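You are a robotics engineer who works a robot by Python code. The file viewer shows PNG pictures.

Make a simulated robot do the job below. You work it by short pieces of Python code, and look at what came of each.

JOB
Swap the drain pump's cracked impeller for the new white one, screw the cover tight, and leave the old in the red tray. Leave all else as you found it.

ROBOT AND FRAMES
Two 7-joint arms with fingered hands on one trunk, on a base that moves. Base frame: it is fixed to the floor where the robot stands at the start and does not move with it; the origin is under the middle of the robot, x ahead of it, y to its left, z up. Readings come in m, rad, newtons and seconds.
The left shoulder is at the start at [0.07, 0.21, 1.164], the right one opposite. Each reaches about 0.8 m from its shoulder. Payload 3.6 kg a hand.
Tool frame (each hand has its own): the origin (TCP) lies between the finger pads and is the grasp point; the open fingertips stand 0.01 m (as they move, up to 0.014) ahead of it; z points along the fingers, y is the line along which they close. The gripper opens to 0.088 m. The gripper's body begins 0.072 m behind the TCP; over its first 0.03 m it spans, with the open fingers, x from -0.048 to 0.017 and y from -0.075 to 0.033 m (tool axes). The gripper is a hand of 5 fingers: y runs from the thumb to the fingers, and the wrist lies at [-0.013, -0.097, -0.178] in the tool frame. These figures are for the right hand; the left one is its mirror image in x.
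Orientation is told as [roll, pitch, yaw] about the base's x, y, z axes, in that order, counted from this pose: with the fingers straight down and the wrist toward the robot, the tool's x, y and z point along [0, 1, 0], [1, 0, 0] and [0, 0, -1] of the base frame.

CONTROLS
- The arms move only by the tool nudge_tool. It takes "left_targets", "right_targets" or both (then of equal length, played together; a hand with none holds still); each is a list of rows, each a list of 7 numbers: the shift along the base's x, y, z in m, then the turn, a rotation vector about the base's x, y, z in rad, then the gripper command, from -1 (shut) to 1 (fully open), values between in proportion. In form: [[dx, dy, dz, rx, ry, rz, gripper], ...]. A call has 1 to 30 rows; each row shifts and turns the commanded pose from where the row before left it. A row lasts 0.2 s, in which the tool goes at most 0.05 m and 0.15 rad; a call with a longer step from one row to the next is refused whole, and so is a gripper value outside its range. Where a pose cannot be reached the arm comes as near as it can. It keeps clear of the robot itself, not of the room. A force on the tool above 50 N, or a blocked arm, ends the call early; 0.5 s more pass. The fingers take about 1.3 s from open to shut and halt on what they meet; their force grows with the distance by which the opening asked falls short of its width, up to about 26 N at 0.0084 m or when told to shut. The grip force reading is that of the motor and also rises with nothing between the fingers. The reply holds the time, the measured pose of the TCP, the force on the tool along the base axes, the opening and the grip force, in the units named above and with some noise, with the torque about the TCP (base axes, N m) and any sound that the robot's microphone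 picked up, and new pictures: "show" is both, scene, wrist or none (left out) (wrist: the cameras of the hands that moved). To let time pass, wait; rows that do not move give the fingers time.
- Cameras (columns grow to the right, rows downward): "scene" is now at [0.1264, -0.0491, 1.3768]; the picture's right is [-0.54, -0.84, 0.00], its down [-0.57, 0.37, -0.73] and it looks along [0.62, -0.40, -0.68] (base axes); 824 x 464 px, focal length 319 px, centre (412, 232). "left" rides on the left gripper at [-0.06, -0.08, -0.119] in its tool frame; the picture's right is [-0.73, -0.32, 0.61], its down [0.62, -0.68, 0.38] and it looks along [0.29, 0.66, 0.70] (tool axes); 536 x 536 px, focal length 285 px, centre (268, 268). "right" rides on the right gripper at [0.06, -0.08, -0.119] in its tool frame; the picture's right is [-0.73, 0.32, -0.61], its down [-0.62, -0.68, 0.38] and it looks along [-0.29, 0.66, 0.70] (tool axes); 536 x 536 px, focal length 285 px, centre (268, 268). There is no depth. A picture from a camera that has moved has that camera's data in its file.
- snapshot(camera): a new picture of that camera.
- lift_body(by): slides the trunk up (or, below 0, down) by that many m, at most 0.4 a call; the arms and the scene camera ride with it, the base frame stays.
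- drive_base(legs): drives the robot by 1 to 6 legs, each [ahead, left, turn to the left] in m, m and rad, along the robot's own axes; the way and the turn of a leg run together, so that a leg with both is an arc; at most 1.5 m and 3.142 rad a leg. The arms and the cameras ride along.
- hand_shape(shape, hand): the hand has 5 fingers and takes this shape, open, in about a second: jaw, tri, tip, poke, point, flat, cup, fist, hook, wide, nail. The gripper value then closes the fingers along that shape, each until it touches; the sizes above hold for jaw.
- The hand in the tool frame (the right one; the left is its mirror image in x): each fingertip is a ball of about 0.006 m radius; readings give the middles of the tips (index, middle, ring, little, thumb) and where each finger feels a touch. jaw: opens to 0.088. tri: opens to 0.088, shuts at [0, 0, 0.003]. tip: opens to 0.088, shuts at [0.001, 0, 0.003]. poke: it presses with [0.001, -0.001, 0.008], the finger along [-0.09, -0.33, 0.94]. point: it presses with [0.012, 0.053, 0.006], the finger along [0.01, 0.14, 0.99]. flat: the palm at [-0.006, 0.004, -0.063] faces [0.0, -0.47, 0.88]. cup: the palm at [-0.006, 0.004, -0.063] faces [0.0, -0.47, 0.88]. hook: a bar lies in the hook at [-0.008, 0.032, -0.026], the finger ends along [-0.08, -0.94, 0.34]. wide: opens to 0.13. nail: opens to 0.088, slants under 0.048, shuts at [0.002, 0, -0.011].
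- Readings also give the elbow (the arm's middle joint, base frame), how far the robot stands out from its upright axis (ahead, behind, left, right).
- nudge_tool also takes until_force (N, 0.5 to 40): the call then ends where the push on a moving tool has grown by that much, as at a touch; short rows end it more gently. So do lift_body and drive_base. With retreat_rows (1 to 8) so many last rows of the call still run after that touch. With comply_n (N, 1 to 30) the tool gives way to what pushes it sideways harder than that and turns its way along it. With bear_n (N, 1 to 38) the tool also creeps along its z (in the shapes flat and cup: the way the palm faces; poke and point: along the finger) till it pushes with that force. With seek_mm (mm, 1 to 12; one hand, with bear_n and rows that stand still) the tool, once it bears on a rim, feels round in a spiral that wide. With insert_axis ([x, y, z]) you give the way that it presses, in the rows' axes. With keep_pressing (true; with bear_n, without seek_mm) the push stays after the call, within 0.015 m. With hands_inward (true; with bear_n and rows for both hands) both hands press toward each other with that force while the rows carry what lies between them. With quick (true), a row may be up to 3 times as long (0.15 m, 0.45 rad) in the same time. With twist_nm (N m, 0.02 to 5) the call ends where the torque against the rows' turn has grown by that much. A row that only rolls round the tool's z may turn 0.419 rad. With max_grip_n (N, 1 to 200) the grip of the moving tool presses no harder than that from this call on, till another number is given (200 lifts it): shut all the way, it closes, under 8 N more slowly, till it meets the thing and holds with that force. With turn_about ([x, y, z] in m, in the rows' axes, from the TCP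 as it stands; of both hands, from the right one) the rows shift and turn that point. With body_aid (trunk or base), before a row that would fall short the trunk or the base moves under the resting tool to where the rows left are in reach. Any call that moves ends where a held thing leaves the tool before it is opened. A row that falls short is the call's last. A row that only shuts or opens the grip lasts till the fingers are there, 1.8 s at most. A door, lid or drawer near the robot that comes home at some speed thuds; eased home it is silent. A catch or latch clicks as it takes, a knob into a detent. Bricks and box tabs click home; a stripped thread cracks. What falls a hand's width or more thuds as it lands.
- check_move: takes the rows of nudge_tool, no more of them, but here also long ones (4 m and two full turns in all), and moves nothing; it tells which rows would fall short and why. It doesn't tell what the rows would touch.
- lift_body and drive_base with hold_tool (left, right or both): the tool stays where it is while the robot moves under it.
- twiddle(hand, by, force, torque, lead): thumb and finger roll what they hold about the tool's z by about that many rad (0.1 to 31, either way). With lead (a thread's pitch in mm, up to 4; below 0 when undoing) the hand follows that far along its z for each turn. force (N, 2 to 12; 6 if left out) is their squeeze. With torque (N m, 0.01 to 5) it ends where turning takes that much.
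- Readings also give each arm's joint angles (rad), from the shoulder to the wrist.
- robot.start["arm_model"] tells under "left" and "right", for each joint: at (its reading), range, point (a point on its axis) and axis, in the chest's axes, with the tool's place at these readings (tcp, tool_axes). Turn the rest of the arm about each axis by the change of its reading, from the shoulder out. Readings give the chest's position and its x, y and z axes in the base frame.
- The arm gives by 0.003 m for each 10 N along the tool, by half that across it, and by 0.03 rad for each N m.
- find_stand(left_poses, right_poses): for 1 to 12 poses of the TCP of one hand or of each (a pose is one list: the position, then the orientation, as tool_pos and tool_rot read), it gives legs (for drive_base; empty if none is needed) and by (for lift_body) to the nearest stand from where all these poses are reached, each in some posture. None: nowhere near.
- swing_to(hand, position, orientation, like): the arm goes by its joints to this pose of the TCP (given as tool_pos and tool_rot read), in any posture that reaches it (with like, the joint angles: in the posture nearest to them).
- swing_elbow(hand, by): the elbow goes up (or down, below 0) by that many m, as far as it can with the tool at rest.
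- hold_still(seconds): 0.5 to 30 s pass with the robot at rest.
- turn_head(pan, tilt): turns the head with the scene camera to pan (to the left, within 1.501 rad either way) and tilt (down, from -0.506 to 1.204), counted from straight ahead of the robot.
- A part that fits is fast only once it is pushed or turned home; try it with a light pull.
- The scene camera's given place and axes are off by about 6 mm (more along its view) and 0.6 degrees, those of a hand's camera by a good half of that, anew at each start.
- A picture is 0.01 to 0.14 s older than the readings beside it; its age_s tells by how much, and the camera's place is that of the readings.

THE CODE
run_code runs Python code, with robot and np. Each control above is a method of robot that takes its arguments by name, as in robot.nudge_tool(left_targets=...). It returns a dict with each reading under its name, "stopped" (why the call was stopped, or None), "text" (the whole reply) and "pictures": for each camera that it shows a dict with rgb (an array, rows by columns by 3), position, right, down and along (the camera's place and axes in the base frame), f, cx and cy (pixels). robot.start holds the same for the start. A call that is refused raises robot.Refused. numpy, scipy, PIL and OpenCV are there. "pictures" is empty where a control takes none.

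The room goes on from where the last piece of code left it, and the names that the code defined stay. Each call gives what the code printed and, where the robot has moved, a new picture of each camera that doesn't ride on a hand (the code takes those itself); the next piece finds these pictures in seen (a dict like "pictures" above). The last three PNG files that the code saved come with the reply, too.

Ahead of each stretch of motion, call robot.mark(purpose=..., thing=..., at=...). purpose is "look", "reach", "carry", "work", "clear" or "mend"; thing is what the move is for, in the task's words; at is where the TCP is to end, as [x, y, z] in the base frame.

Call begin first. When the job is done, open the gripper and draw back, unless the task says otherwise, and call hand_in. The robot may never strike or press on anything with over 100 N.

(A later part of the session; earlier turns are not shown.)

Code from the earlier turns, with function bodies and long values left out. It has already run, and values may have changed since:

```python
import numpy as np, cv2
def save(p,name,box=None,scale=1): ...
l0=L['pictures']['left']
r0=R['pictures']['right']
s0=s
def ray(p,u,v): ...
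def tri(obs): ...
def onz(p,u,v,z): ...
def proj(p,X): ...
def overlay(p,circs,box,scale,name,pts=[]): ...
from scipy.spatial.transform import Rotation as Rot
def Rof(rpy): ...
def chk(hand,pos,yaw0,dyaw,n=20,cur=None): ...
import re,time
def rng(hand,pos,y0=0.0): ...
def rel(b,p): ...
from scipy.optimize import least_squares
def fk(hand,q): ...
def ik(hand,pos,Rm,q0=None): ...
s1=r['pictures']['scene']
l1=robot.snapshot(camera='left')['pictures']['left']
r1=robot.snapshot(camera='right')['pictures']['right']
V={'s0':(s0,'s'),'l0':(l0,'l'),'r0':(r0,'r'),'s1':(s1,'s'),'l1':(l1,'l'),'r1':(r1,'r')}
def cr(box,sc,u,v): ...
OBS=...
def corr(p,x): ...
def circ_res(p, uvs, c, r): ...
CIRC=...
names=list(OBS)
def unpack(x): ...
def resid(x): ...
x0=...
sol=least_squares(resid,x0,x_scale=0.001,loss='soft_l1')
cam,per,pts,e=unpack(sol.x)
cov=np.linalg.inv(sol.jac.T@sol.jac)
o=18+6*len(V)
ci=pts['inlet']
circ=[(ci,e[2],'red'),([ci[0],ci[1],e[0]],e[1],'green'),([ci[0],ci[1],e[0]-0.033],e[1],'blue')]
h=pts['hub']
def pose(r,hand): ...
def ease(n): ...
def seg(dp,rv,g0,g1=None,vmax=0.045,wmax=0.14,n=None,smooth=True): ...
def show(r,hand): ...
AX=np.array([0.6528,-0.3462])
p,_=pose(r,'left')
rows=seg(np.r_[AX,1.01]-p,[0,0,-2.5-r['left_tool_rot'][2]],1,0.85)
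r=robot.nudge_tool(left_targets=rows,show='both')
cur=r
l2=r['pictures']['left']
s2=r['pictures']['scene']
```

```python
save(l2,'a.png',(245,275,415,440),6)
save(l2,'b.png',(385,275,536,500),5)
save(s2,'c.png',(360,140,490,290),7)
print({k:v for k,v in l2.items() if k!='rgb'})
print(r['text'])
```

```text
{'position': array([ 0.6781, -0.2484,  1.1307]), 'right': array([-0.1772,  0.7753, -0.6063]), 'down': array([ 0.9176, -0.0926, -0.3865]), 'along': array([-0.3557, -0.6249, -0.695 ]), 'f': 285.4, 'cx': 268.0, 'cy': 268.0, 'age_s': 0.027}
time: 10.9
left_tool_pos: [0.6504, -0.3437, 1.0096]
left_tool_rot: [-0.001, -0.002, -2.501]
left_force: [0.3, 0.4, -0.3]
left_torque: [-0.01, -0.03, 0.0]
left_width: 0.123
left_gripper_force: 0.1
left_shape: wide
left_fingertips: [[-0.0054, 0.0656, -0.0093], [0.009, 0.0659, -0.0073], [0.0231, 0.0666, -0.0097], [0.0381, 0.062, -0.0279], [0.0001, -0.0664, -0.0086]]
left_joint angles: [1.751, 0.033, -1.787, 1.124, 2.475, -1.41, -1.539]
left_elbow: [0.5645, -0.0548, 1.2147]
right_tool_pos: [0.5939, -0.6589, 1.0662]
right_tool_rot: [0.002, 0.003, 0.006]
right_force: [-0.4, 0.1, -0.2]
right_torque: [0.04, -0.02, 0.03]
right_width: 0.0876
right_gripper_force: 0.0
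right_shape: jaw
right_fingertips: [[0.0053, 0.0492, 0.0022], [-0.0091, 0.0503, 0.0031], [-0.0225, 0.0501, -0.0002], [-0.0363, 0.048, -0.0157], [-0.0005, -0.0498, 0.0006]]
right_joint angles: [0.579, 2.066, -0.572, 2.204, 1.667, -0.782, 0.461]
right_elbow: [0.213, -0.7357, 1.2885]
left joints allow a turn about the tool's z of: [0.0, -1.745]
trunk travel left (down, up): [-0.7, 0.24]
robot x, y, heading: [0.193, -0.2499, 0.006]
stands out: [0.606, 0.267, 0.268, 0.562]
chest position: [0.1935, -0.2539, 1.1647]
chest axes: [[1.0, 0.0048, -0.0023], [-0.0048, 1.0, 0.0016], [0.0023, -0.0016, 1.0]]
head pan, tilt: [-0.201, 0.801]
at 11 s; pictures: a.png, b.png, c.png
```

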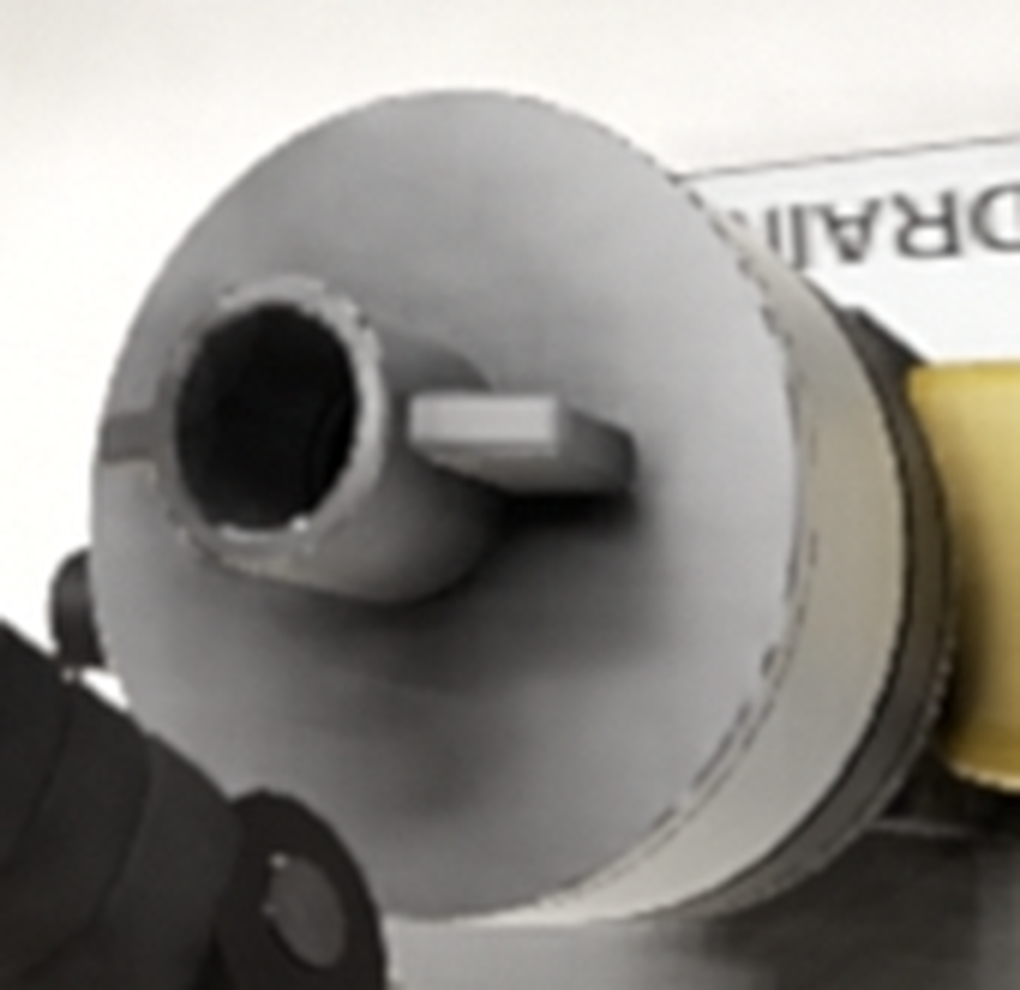

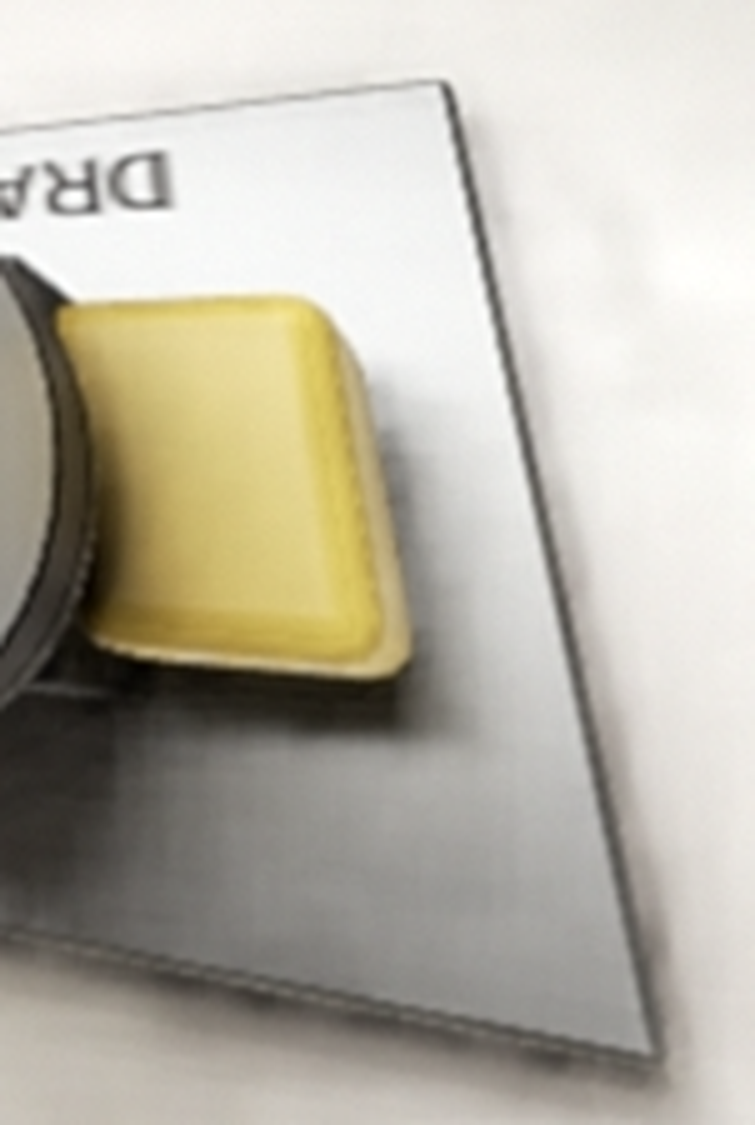

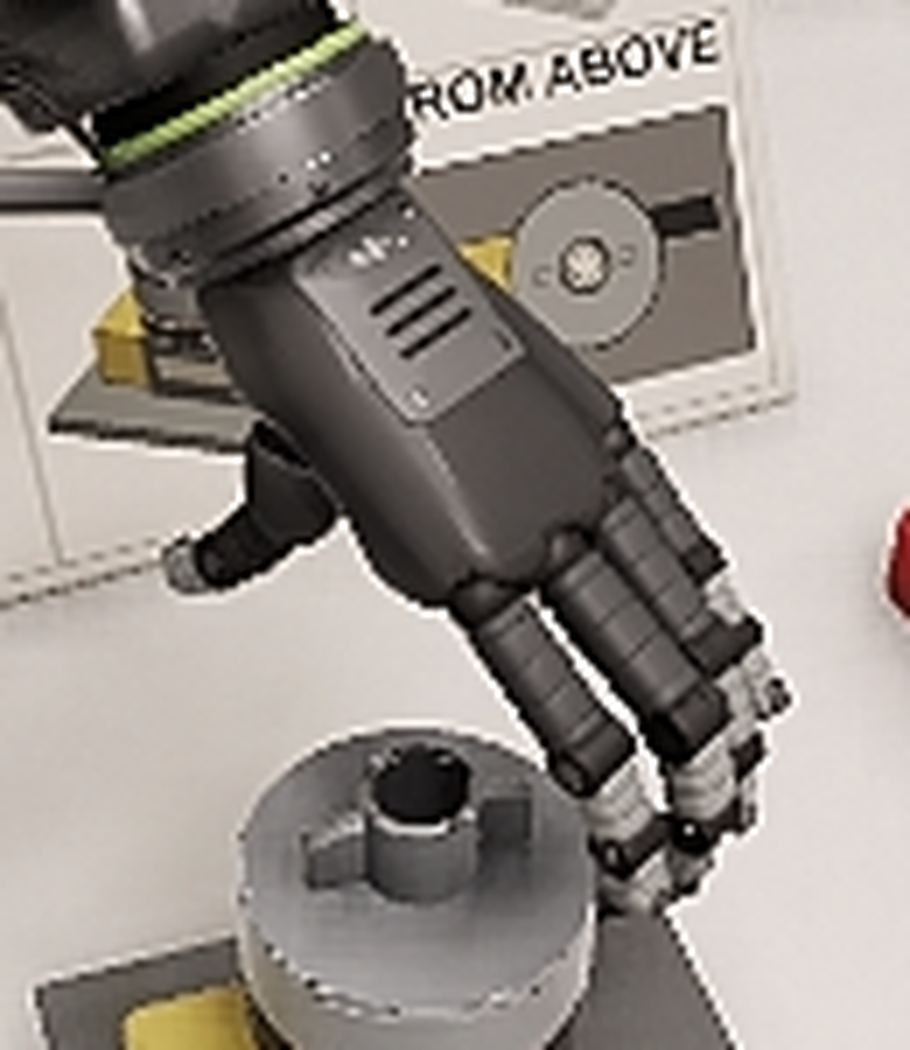

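```python
l2b=robot.snapshot(camera='left')['pictures']['left']
print(l2b['position'],l2['position'],l2b['along'],l2['along'])
a=cv2.cvtColor(np.array(l2['rgb'])[280:500,250:530],cv2.COLOR_RGB2GRAY).astype(np.float32);b=cv2.cvtColor(np.array(l2b['rgb'])[280:500,250:530],cv2.COLOR_RGB2GRAY).astype(np.float32)
print(cv2.phaseCorrelate(a,b))
V['l2']=(l2,'l')
B=(245,275)
OBS['pFL']['l2']=cr((385,275),5,442,82);OBS['pBL']['l2']=cr((385,275),5,652,1053)
OBS['inlet']['l2']=cr(B,6,266,416)
CIRC['top']['l2']=[cr(B,6,*q) for q in [(455,88),(340,117),(230,195),(140,315),(98,440),(91,530),(110,660),(180,775),(560,105),(660,165),(750,275),(795,400),(803,510),(780,640),(700,790),(600,868),(450,917)]]
def solve():
    global sol,cam,per,pts,e,names,circ
    names=list(OBS)
    x0=np.r_[np.zeros(18+6*len(V)),np.concatenate([tri([(V[k][0],*uv) for k,uv in OBS[n].items()])[0] for n in names]),0.96,0.042,0.013]
    sol=least_squares(resid,x0,x_scale=0.001,loss='soft_l1')
    cam,per,pts,e=unpack(sol.x)
    print(np.sqrt(np.mean(sol.fun**2)));print({k:v.round(4) for k,v in cam.items()});print({k:v.round(4) for k,v in pts.items()},e.round(4))
    print({k:v.round(4) for k,v in per.items()})
    ci=pts['inlet']
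    circ=[(ci,e[2],'red'),([ci[0],ci[1],e[0]],e[1],'green'),([ci[0],ci[1],e[0]-0.032],e[1],'blue')]
solve()
overlay(corr(l2,cam['l']+per['l2']),circ,(245,275,415,440),6,'a.png')
pp,Rm=pose(cur,'left')
tips=[(pp+Rm@np.array(t),'red') for t in cur['left_fingertips']]
tips2=[(pp+Rm@np.array(t),'red') for t in cur['left_fingertips']]
overlay(l2,[],(170,190,360,520),3.5,'b.png',tips)
```

```text
[ 0.6781 -0.2484  1.1307] [ 0.6781 -0.2484  1.1307] [-0.3557 -0.6249 -0.695 ] [-0.3557 -0.6249 -0.695 ]
((-0.008811214330819439, 0.49764356080535777), 0.9960588629451799)
0.539308297705379
{'s': array([ 0.0012, -0.0032, -0.0009,  0.0049,  0.0008, -0.0028]), 'l': array([ 0.0017, -0.0022,  0.0028, -0.0027, -0.0036, -0.0028]), 'r': array([ 0.0016,  0.0011, -0.    , -0.0021,  0.002 ,  0.0005])}
{'pFL': array([ 0.5807, -0.2668,  0.8608]), 'pBL': array([ 0.7082, -0.2529,  0.8609]), 'pFR': array([ 0.6026, -0.4437,  0.8608]), 'inlet': array([ 0.6543, -0.3484,  0.9869]), 'hub': array([ 0.6698, -0.0086,  0.8947]), 'cBL': array([ 0.8525, -0.1369,  0.8534]), 'cBR': array([ 0.9229, -0.548 ,  0.8535])} [0.9607 0.0431 0.0141]
{'s0': array([ 0.    ,  0.0001,  0.    , -0.0003,  0.0001,  0.0001]), 'l0': array([-0.0004, -0.0002,  0.0001,  0.0001, -0.0004, -0.0003]), 'r0': array([ 0.0002, -0.0001, -0.0001,  0.0002,  0.0003,  0.0002]), 's1': array([ 0.    , -0.0002, -0.    ,  0.0005, -0.0001, -0.0003]), 'l1': array([ 0.0008,  0.0004,  0.0003, -0.0005,  0.0002,  0.0001]), 'r1': array([-0.0001,  0.0003,  0.0001, -0.0005, -0.0001, -0.0001]), 'l2': array([-0.    , -0.0003, -0.0003,  0.    , -0.0002, -0.0001])}
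at 11 s; pictures: a.png, b.png
```

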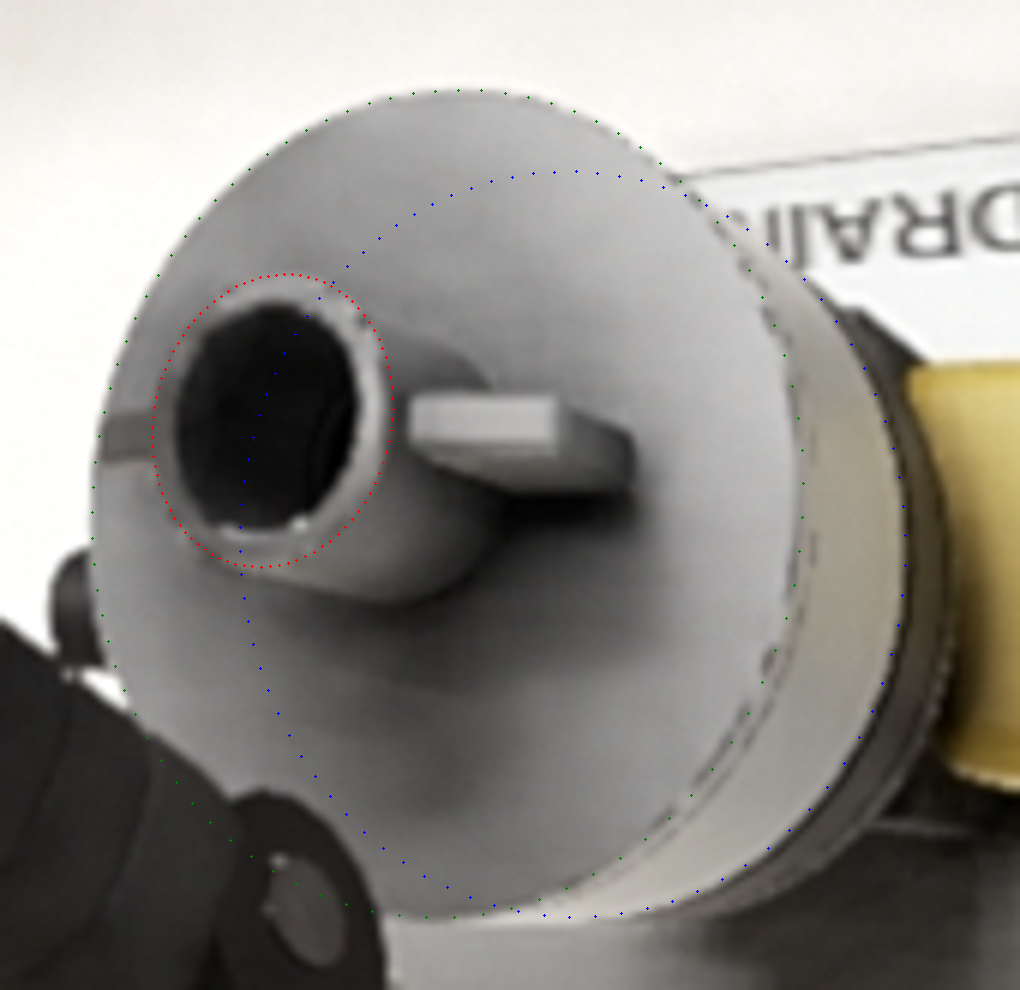

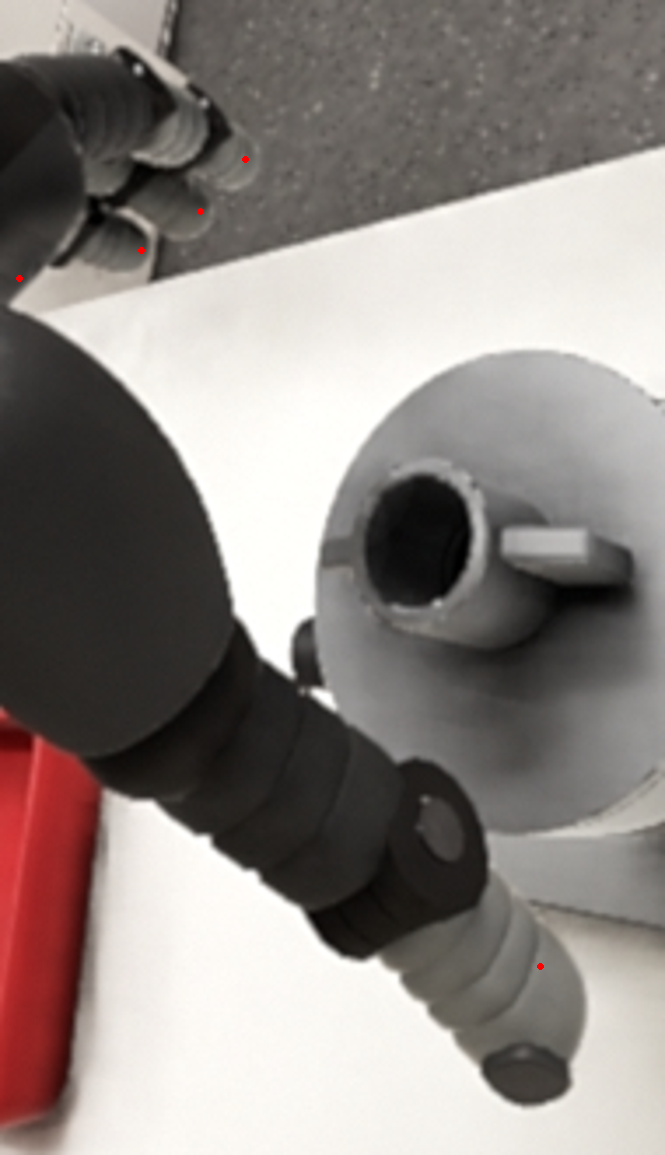

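```python
AX=np.array([0.6543,-0.3484])
def xhat(y): return np.array([-np.sin(y),np.cos(y)])
OFF=0.003
p,_=pose(cur,'left')
tgt=np.r_[AX-OFF*xhat(-2.5),0.948]
rows=seg(tgt-p,[0,0,0],0.85,0.65,n=5)
r=robot.nudge_tool(left_targets=rows+[[0,0,0,0,0,0,0.65]],show='wrist'); show(r,'left');print(tgt)
cur=r; l3=r['pictures']['left']
overlay(corr(l3,cam['l']),circ,(100,150,480,536),2.7,'a.png')
```

```text
t 12.7 stop: None
  tool_pos [0.6508, -0.3484, 0.9485]
  tool_rot [-0.001, -0.002, -2.501]
  force [0.0, -0.3, 0.3]
  torque [0.01, 0.03, -0.02]
  width 0.1075
  gripper_force 0.1
  joint angles [1.644, 0.01, -1.838, 1.096, 2.423, -1.337, -1.599]
  | left joints allow a turn about the tool's z of: [0.175, -1.396]
[ 0.65250458 -0.34599657  0.948     ]
at 13 s; pictures: scene, a.png
```

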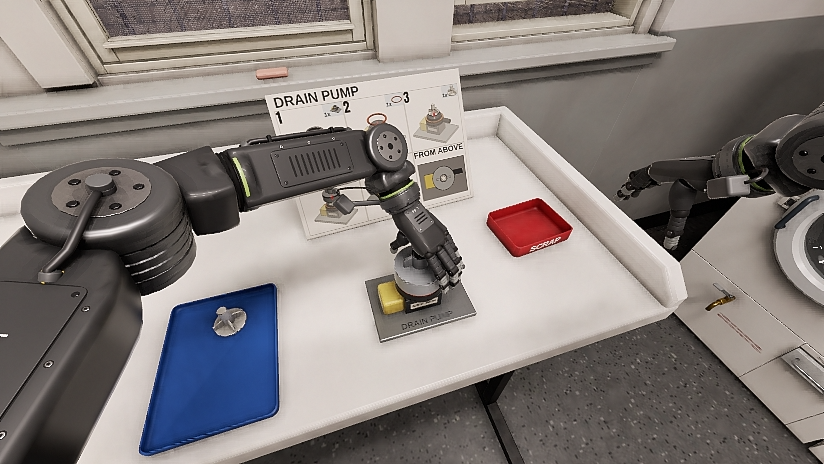

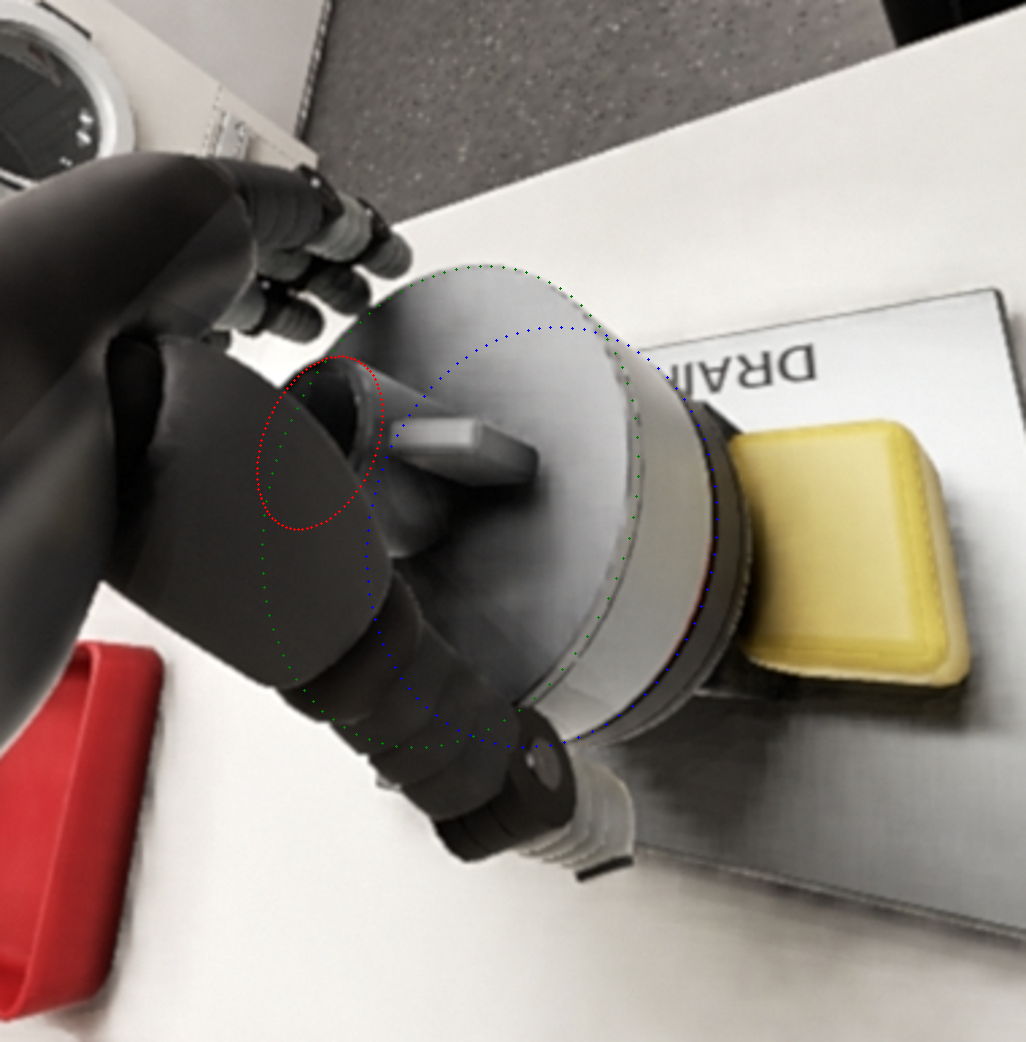

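```python
robot.mark(purpose='reach',thing='pump cover',at=[0.6525,-0.346,0.948])
r=robot.nudge_tool(left_targets=[[0.0013,0.002,0,0,0,0,0.55],[0,0,0,0,0,0,-1],[0,0,0,0,0,0,-1],[0,0,0,0,0,0,-1]],show='wrist'); print(r['text'])
cur=r; l4=r['pictures']['left']
overlay(corr(l4,cam['l']),circ,(100,150,480,536),2.7,'a.png')
```

```text
time: 14.9
left_tool_pos: [0.653, -0.3449, 0.9495]
left_tool_rot: [-0.001, -0.002, -2.501]
left_force: [0.2, 1.6, 4.7]
left_mean force: [0.64, 0.81, 2.62]
left_torque: [0.02, 0.02, -0.02]
left_width: 0.0788
left_gripper_force: 26.1
left_shape: wide
left_fingertips: [[-0.0055, 0.0473, 0.0031], [0.0102, 0.0446, 0.0029], [0.0233, 0.0423, -0.0001], [0.0366, 0.0397, -0.0125], [0.0, -0.0468, 0.0018]]
left_touch: [[-0.0053, 0.0419, -0.0099], [0.0087, 0.0421, 0.0034], [0.0223, 0.0397, -0.0003], -, [-0.0009, -0.0413, -0.0106]]
left_joint angles: [1.646, 0.014, -1.836, 1.093, 2.423, -1.344, -1.6]
left_elbow: [0.5679, -0.0601, 1.1821]
right_tool_pos: [0.5935, -0.6595, 1.0655]
right_tool_rot: [0.002, 0.003, 0.006]
right_force: [0.1, -0.6, 0.5]
right_mean force: [-0.12, -0.06, 0.29]
right_torque: [-0.01, 0.02, 0.0]
right_width: 0.0876
right_gripper_force: 0.0
right_shape: jaw
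right_fingertips: [[0.0053, 0.0492, 0.0022], [-0.0091, 0.0503, 0.0031], [-0.0225, 0.0501, -0.0002], [-0.0363, 0.048, -0.0157], [-0.0005, -0.0498, 0.0006]]
right_joint angles: [0.579, 2.066, -0.574, 2.204, 1.665, -0.78, 0.461]
right_elbow: [0.2132, -0.7407, 1.2871]
left joints allow a turn about the tool's z of: [0.175, -1.396]
trunk travel left (down, up): [-0.7, 0.24]
robot x, y, heading: [0.193, -0.2498, 0.006]
stands out: [0.608, 0.267, 0.268, 0.562]
chest position: [0.1936, -0.2528, 1.1666]
chest axes: [[1.0, 0.0049, -0.0018], [-0.0049, 1.0, 0.0015], [0.0018, -0.0015, 1.0]]
head pan, tilt: [-0.201, 0.801]
at 15 s; pictures: scene, a.png
```

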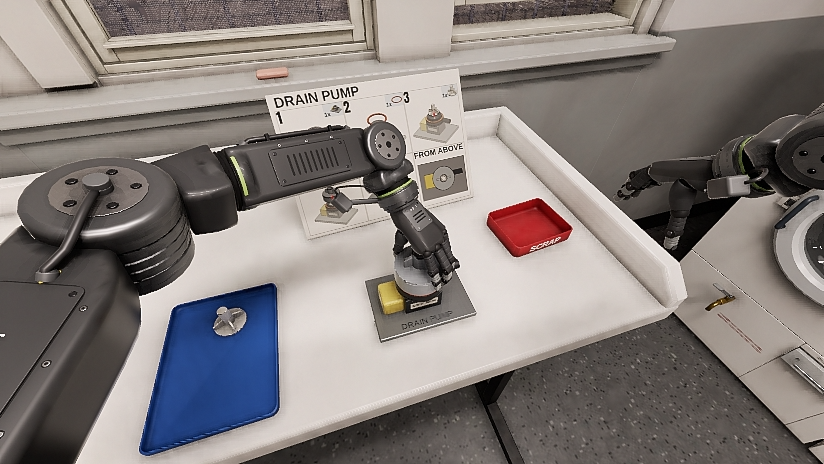

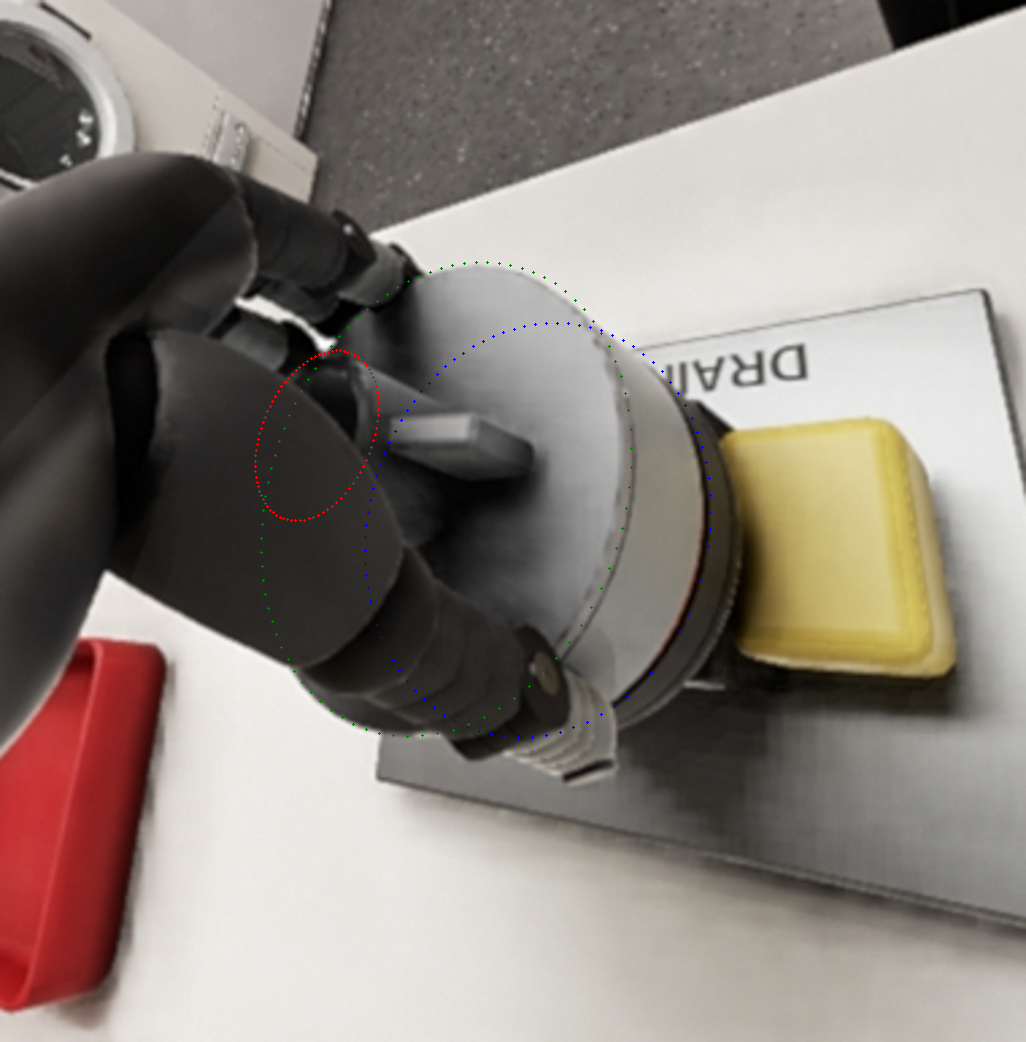

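```python
def turn_rows(y0,dy,off,g,pitch=0.0,step=0.14,n=None,smooth=True):
    n=n or max(1,int(np.ceil((1.27 if smooth else 1)*abs(dy)/step)))
    e=ease(n) if smooth else np.linspace(0,1,n+1);ys=y0+dy*e;rows=[]
    for i in range(n):
        d=-off*(xhat(ys[i+1])-xhat(ys[i]))
        rows.append([float(d[0]),float(d[1]),float(pitch*(ys[i+1]-ys[i])/(2*np.pi)),0,0,float(ys[i+1]-ys[i]),g])
    return rows
OFF=0.0038
robot.mark(purpose='work',thing='unscrew the pump cover',at=[0.653,-0.346,0.951])
r=robot.nudge_tool(left_targets=turn_rows(-2.5,0.25,OFF,-1,0.003,n=4,smooth=False),twist_nm=2.0,show='both'); show(r,'left'); print(r['left_touch'])
cur=r; l5=r['pictures']['left']; s5=r['pictures']['scene']
PL=[(pts[k],'red') for k in ('pFL','pBL','pFR')]
overlay(corr(l5,cam['l']),circ,(100,150,536,536),2.4,'a.png',PL)
overlay(corr(s5,cam['s']),[],(355,230,485,350),7,'b.png',PL)
```

```text
t 16.3 stop: None
  tool_pos [0.6516, -0.3446, 0.9503]
  tool_rot [-0.004, 0.0, -2.244]
  force [-0.1, -0.6, 4.5]
  torque [-0.02, 0.03, -0.04]
  width 0.0783
  gripper_force 26.2
  joint angles [1.689, 0.103, -1.874, 1.255, 2.431, -1.126, -1.367]
  | left_touch: [[-0.0055, 0.0422, -0.0109], [0.0093, 0.0433, 0.0032], [0.0209, 0.0393, 0.0001], -, [-0.0013, -0.0413, -0.0106]]
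  | left joints allow a turn about the tool's z of: [0.349, -1.222]
[[-0.0055, 0.0422, -0.0109], [0.0093, 0.0433, 0.0032], [0.0209, 0.0393, 0.0001], None, [-0.0013, -0.0413, -0.0106]]
at 16 s; pictures: scene, a.png, b.png
```

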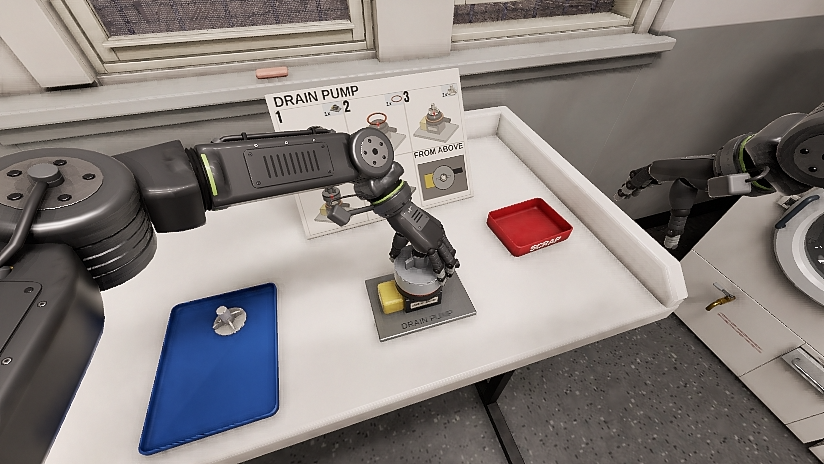

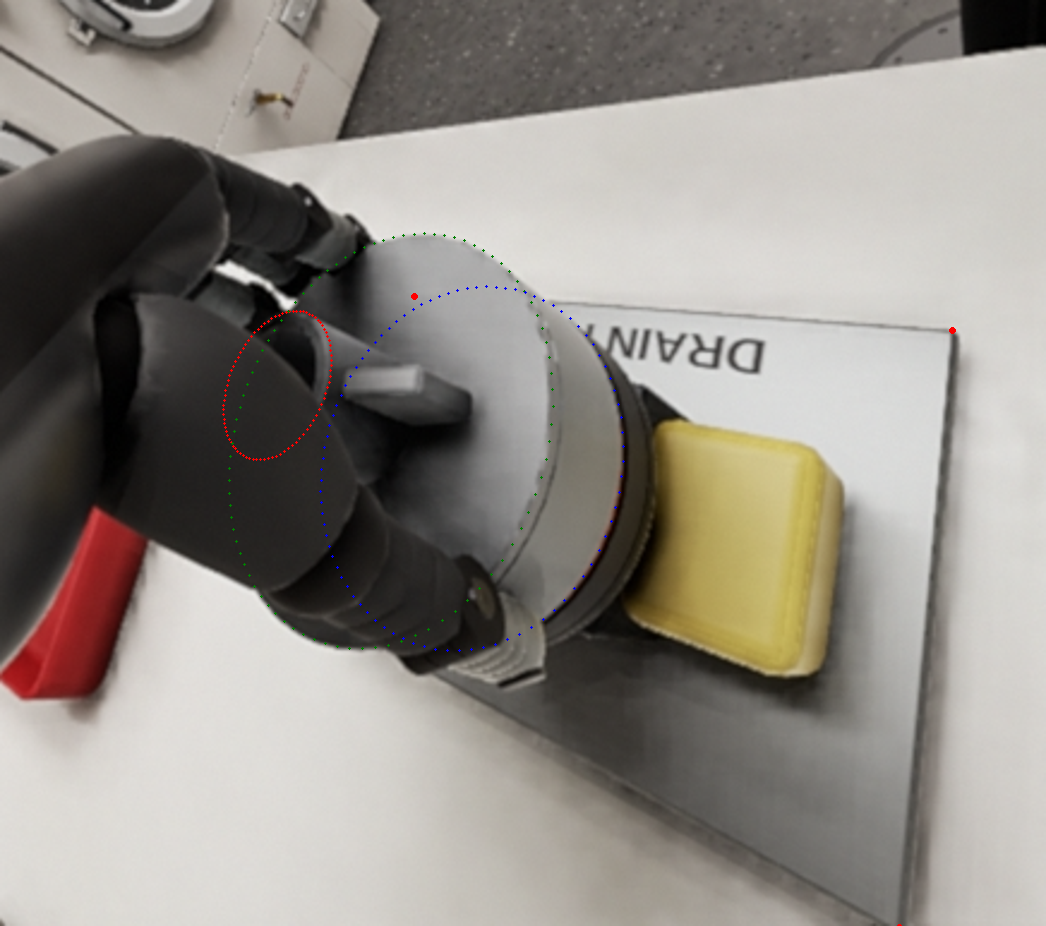

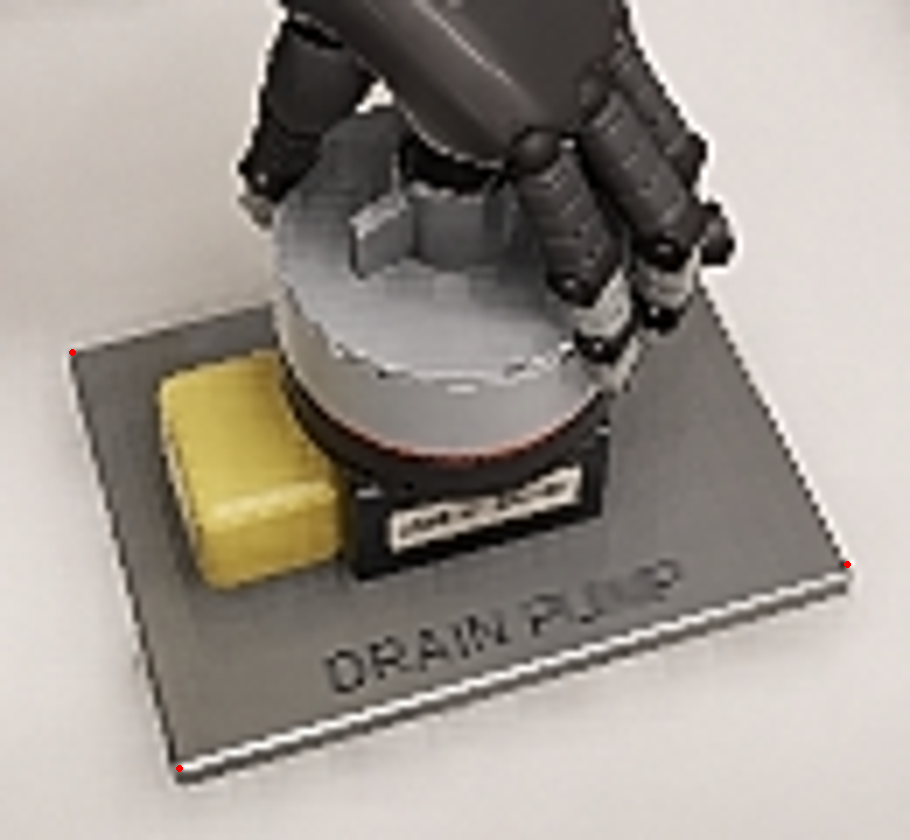

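```python
r=robot.nudge_tool(left_targets=turn_rows(-2.25,3.0,OFF,-1,0.005,n=28)+[[0,0,0,0,0,0,-1]]*2,twist_nm=1.0,show='both'); show(r,'left'); print(r['left_touch'])
cur=r; l6=r['pictures']['left']; s6=r['pictures']['scene']
overlay(corr(l6,cam['l']),circ,(100,150,536,536),2.4,'a.png',PL)
overlay(corr(s6,cam['s']),[],(355,230,485,350),7,'b.png',PL)
```

```text
t 22.6 stop: None
  tool_pos [0.6587, -0.3509, 0.9533]
  tool_rot [-0.007, -0.005, 0.751]
  force [0.1, -3.2, 1.6]
  torque [0.03, -0.11, -0.07]
  width 0.0783
  gripper_force 26.3
  joint angles [2.044, -0.319, -2.143, 1.464, 1.681, -1.419, 2.396]
  | left_mean force: [-1.52, -3.24, 2.18]
  | left_touch: [[-0.0049, 0.0407, -0.0097], [0.0081, 0.0418, 0.0031], [0.0219, 0.0392, 0.0001], -, [0.0007, -0.0425, -0.008]]
  | right_mean force: [-0.35, 0.58, 0.07]
  | left joints allow a turn about the tool's z of: [1.745, 0.0]
[[-0.0049, 0.0407, -0.0097], [0.0081, 0.0418, 0.0031], [0.0219, 0.0392, 0.0001], None, [0.0007, -0.0425, -0.008]]
at 23 s; pictures: scene, a.png, b.png
```

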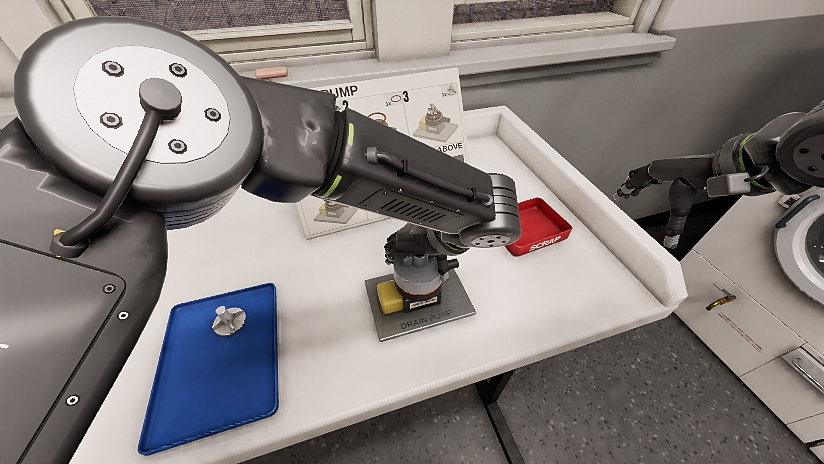

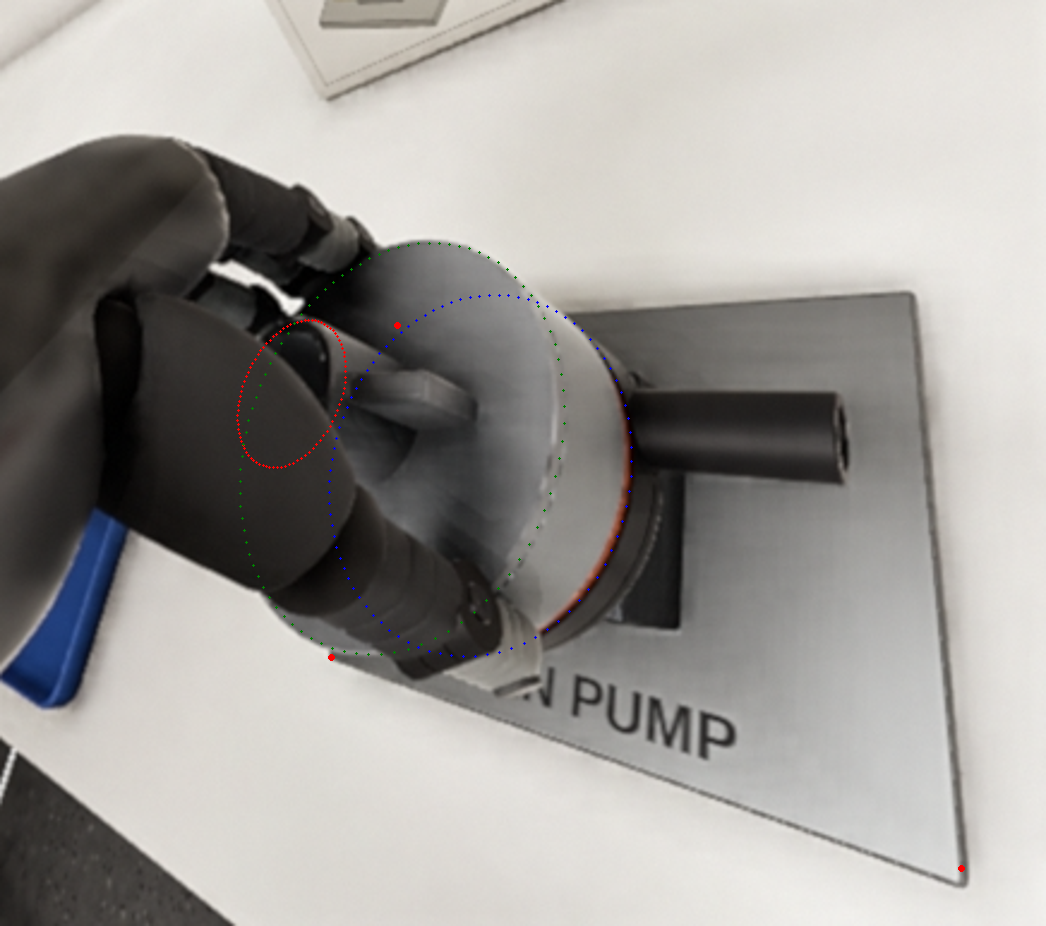

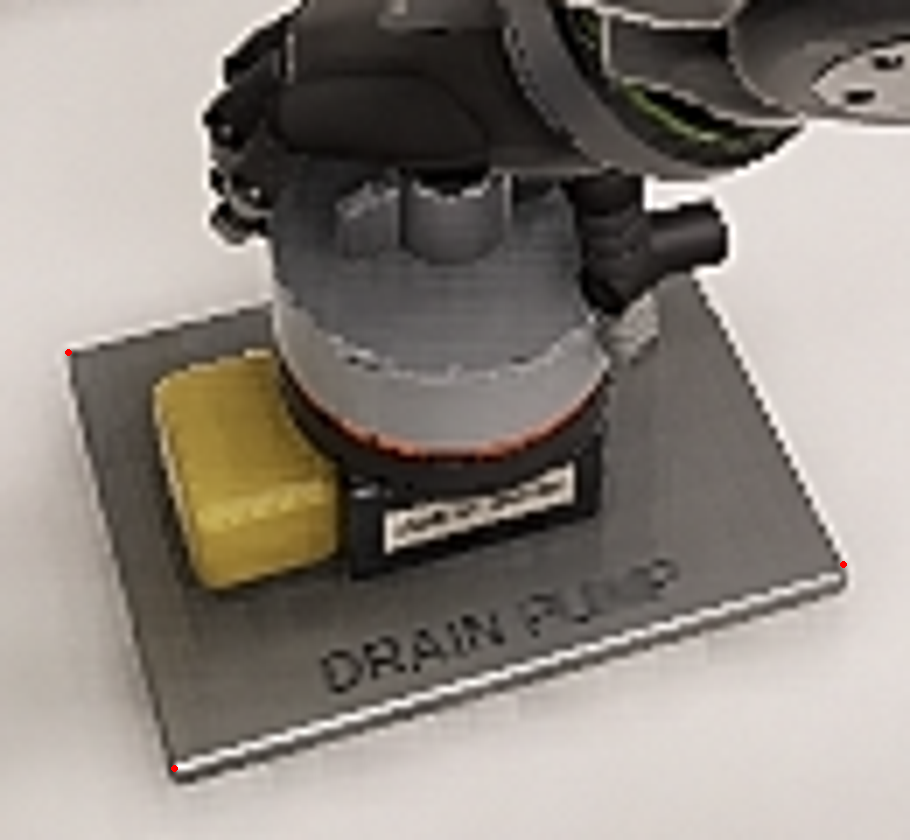

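```python
robot.mark(purpose='work',thing='unscrew the pump cover',at=[0.653,-0.345,0.951])
back=turn_rows(0.75,-3.25,OFF,0.68,0.004,step=0.30)
rows=[[0,0,0,0,0,0,0.68]]+back+[[0,0,0,0,0,0,0.6]]
r=robot.nudge_tool(left_targets=rows,show='wrist'); show(r,'left')
cur=r; l7=r['pictures']['left']
overlay(corr(l7,cam['l']),circ,(100,150,536,536),2.4,'a.png',PL)
```

```text
t 28.9 stop: None
  tool_pos [0.6533, -0.3448, 0.9514]
  tool_rot [0.003, 0.0, -2.493]
  force [0.2, 0.1, 0.9]
  torque [0.01, 0.0, 0.0]
  width 0.1048
  gripper_force 0.2
  joint angles [1.592, 0.035, -1.738, 1.107, 2.316, -1.374, -1.55]
  | left joints allow a turn about the tool's z of: [0.175, -1.396]
at 29 s; pictures: scene, a.png
```

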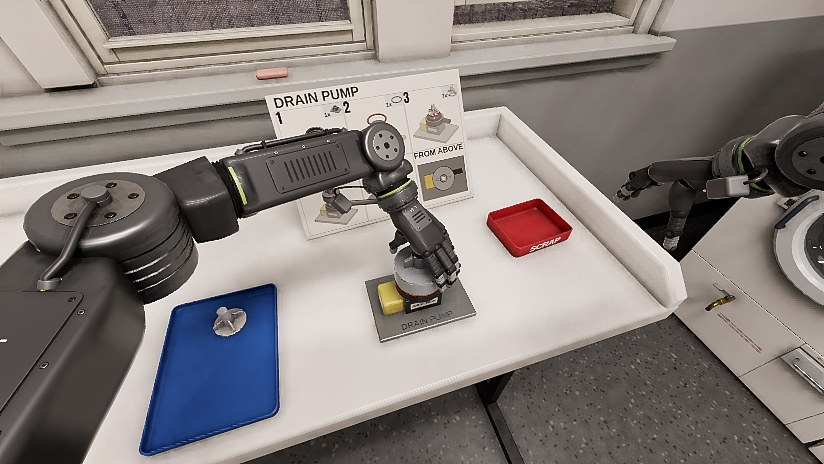

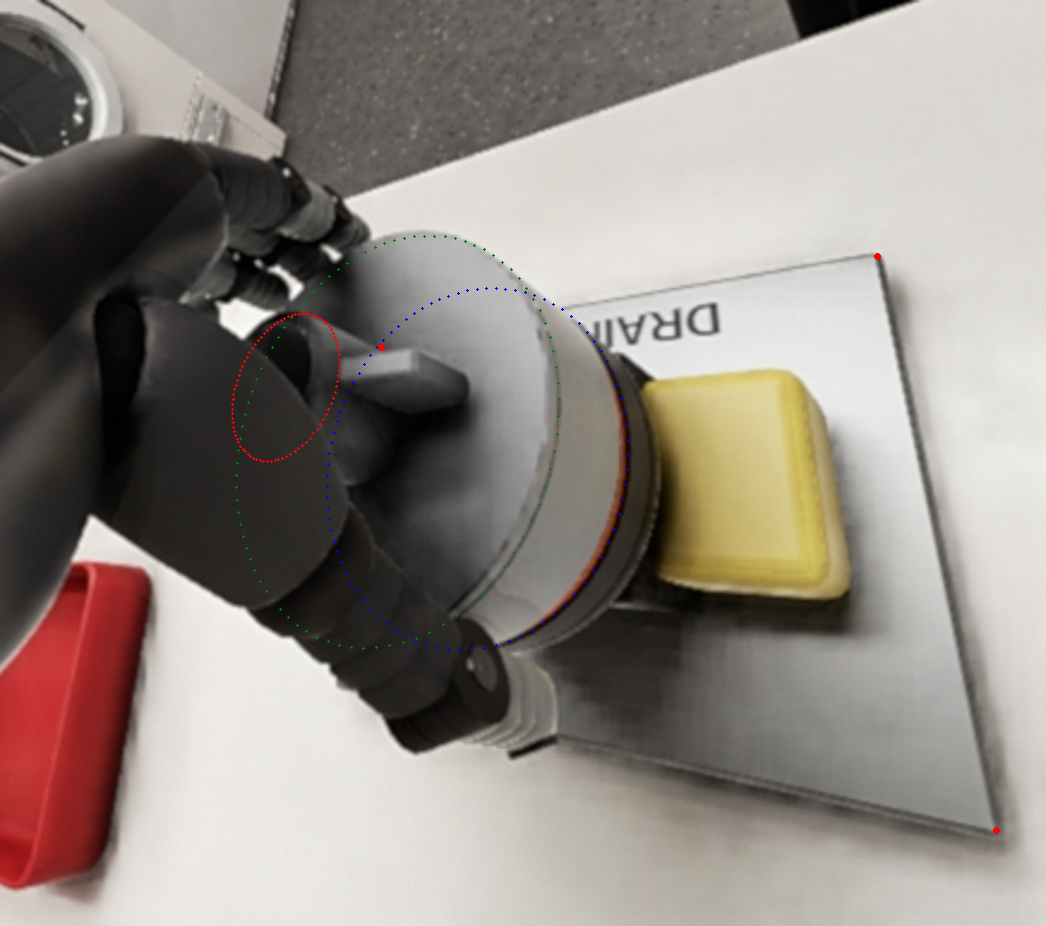

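```python
robot.mark(purpose='work',thing='unscrew the pump cover',at=[0.658,-0.351,0.956])
r=robot.nudge_tool(left_targets=[[0,0,-0.001,0,0,0,0.5],[0,0,0,0,0,0,-1],[0,0,0,0,0,0,-1],[0,0,0,0,0,0,-1]],show='wrist'); show(r,'left')
l8=r['pictures']['left']
rows=turn_rows(-2.5,3.25,OFF,-1,0.004,n=28)
for i in range(6): rows[i][2]+=0.0004
r=robot.nudge_tool(left_targets=rows+[[0,0,0,0,0,0,-1]]*2,twist_nm=1.0,show='both'); show(r,'left')
cur=r; l9=r['pictures']['left']; s9=r['pictures']['scene']
overlay(corr(l9,cam['l']),circ,(100,150,536,536),2.4,'a.png',PL)
overlay(corr(s9,cam['s']),[],(355,230,485,350),7,'b.png',PL)
```

```text
t 30.9 stop: None
  tool_pos [0.6543, -0.3441, 0.951]
  tool_rot [0.003, 0.003, -2.496]
  force [1.3, 2.1, 5.9]
  torque [0.01, -0.05, 0.01]
  width 0.0827
  gripper_force 26.5
  joint angles [1.59, 0.033, -1.737, 1.101, 2.313, -1.375, -1.553]
  | left_mean force: [0.42, 0.2, 3.44]
  | left_touch: [[-0.0064, 0.0426, -0.0133], [0.0087, 0.0439, 0.0033], [0.0223, 0.0413, -0.0002], -, [-0.0006, -0.0403, -0.0126]]
  | right_mean force: [-0.02, -0.08, -0.03]
  | left joints allow a turn about the tool's z of: [0.175, -1.396]
t 37.0 stop: None
  tool_pos [0.6579, -0.3524, 0.9553]
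  tool_rot [-0.002, -0.005, 0.749]
  force [-2.6, -5.9, -1.9]
  torque [0.04, -0.01, -0.04]
  width 0.0793
  gripper_force 25.5
  joint angles [2.054, -0.323, -2.147, 1.466, 1.691, -1.415, 2.389]
  | left_mean force: [-2.19, -5.56, -0.05]
  | left_touch: [[-0.005, 0.0426, -0.0099], [0.009, 0.0426, 0.0049], [0.0215, 0.0402, 0.0012], -, [0.0006, -0.0417, -0.0097]]
  | right_mean force: [0.24, 0.1, 0.17]
  | left joints allow a turn about the tool's z of: [1.745, 0.0]
at 37 s; pictures: scene, a.png, b.png
```

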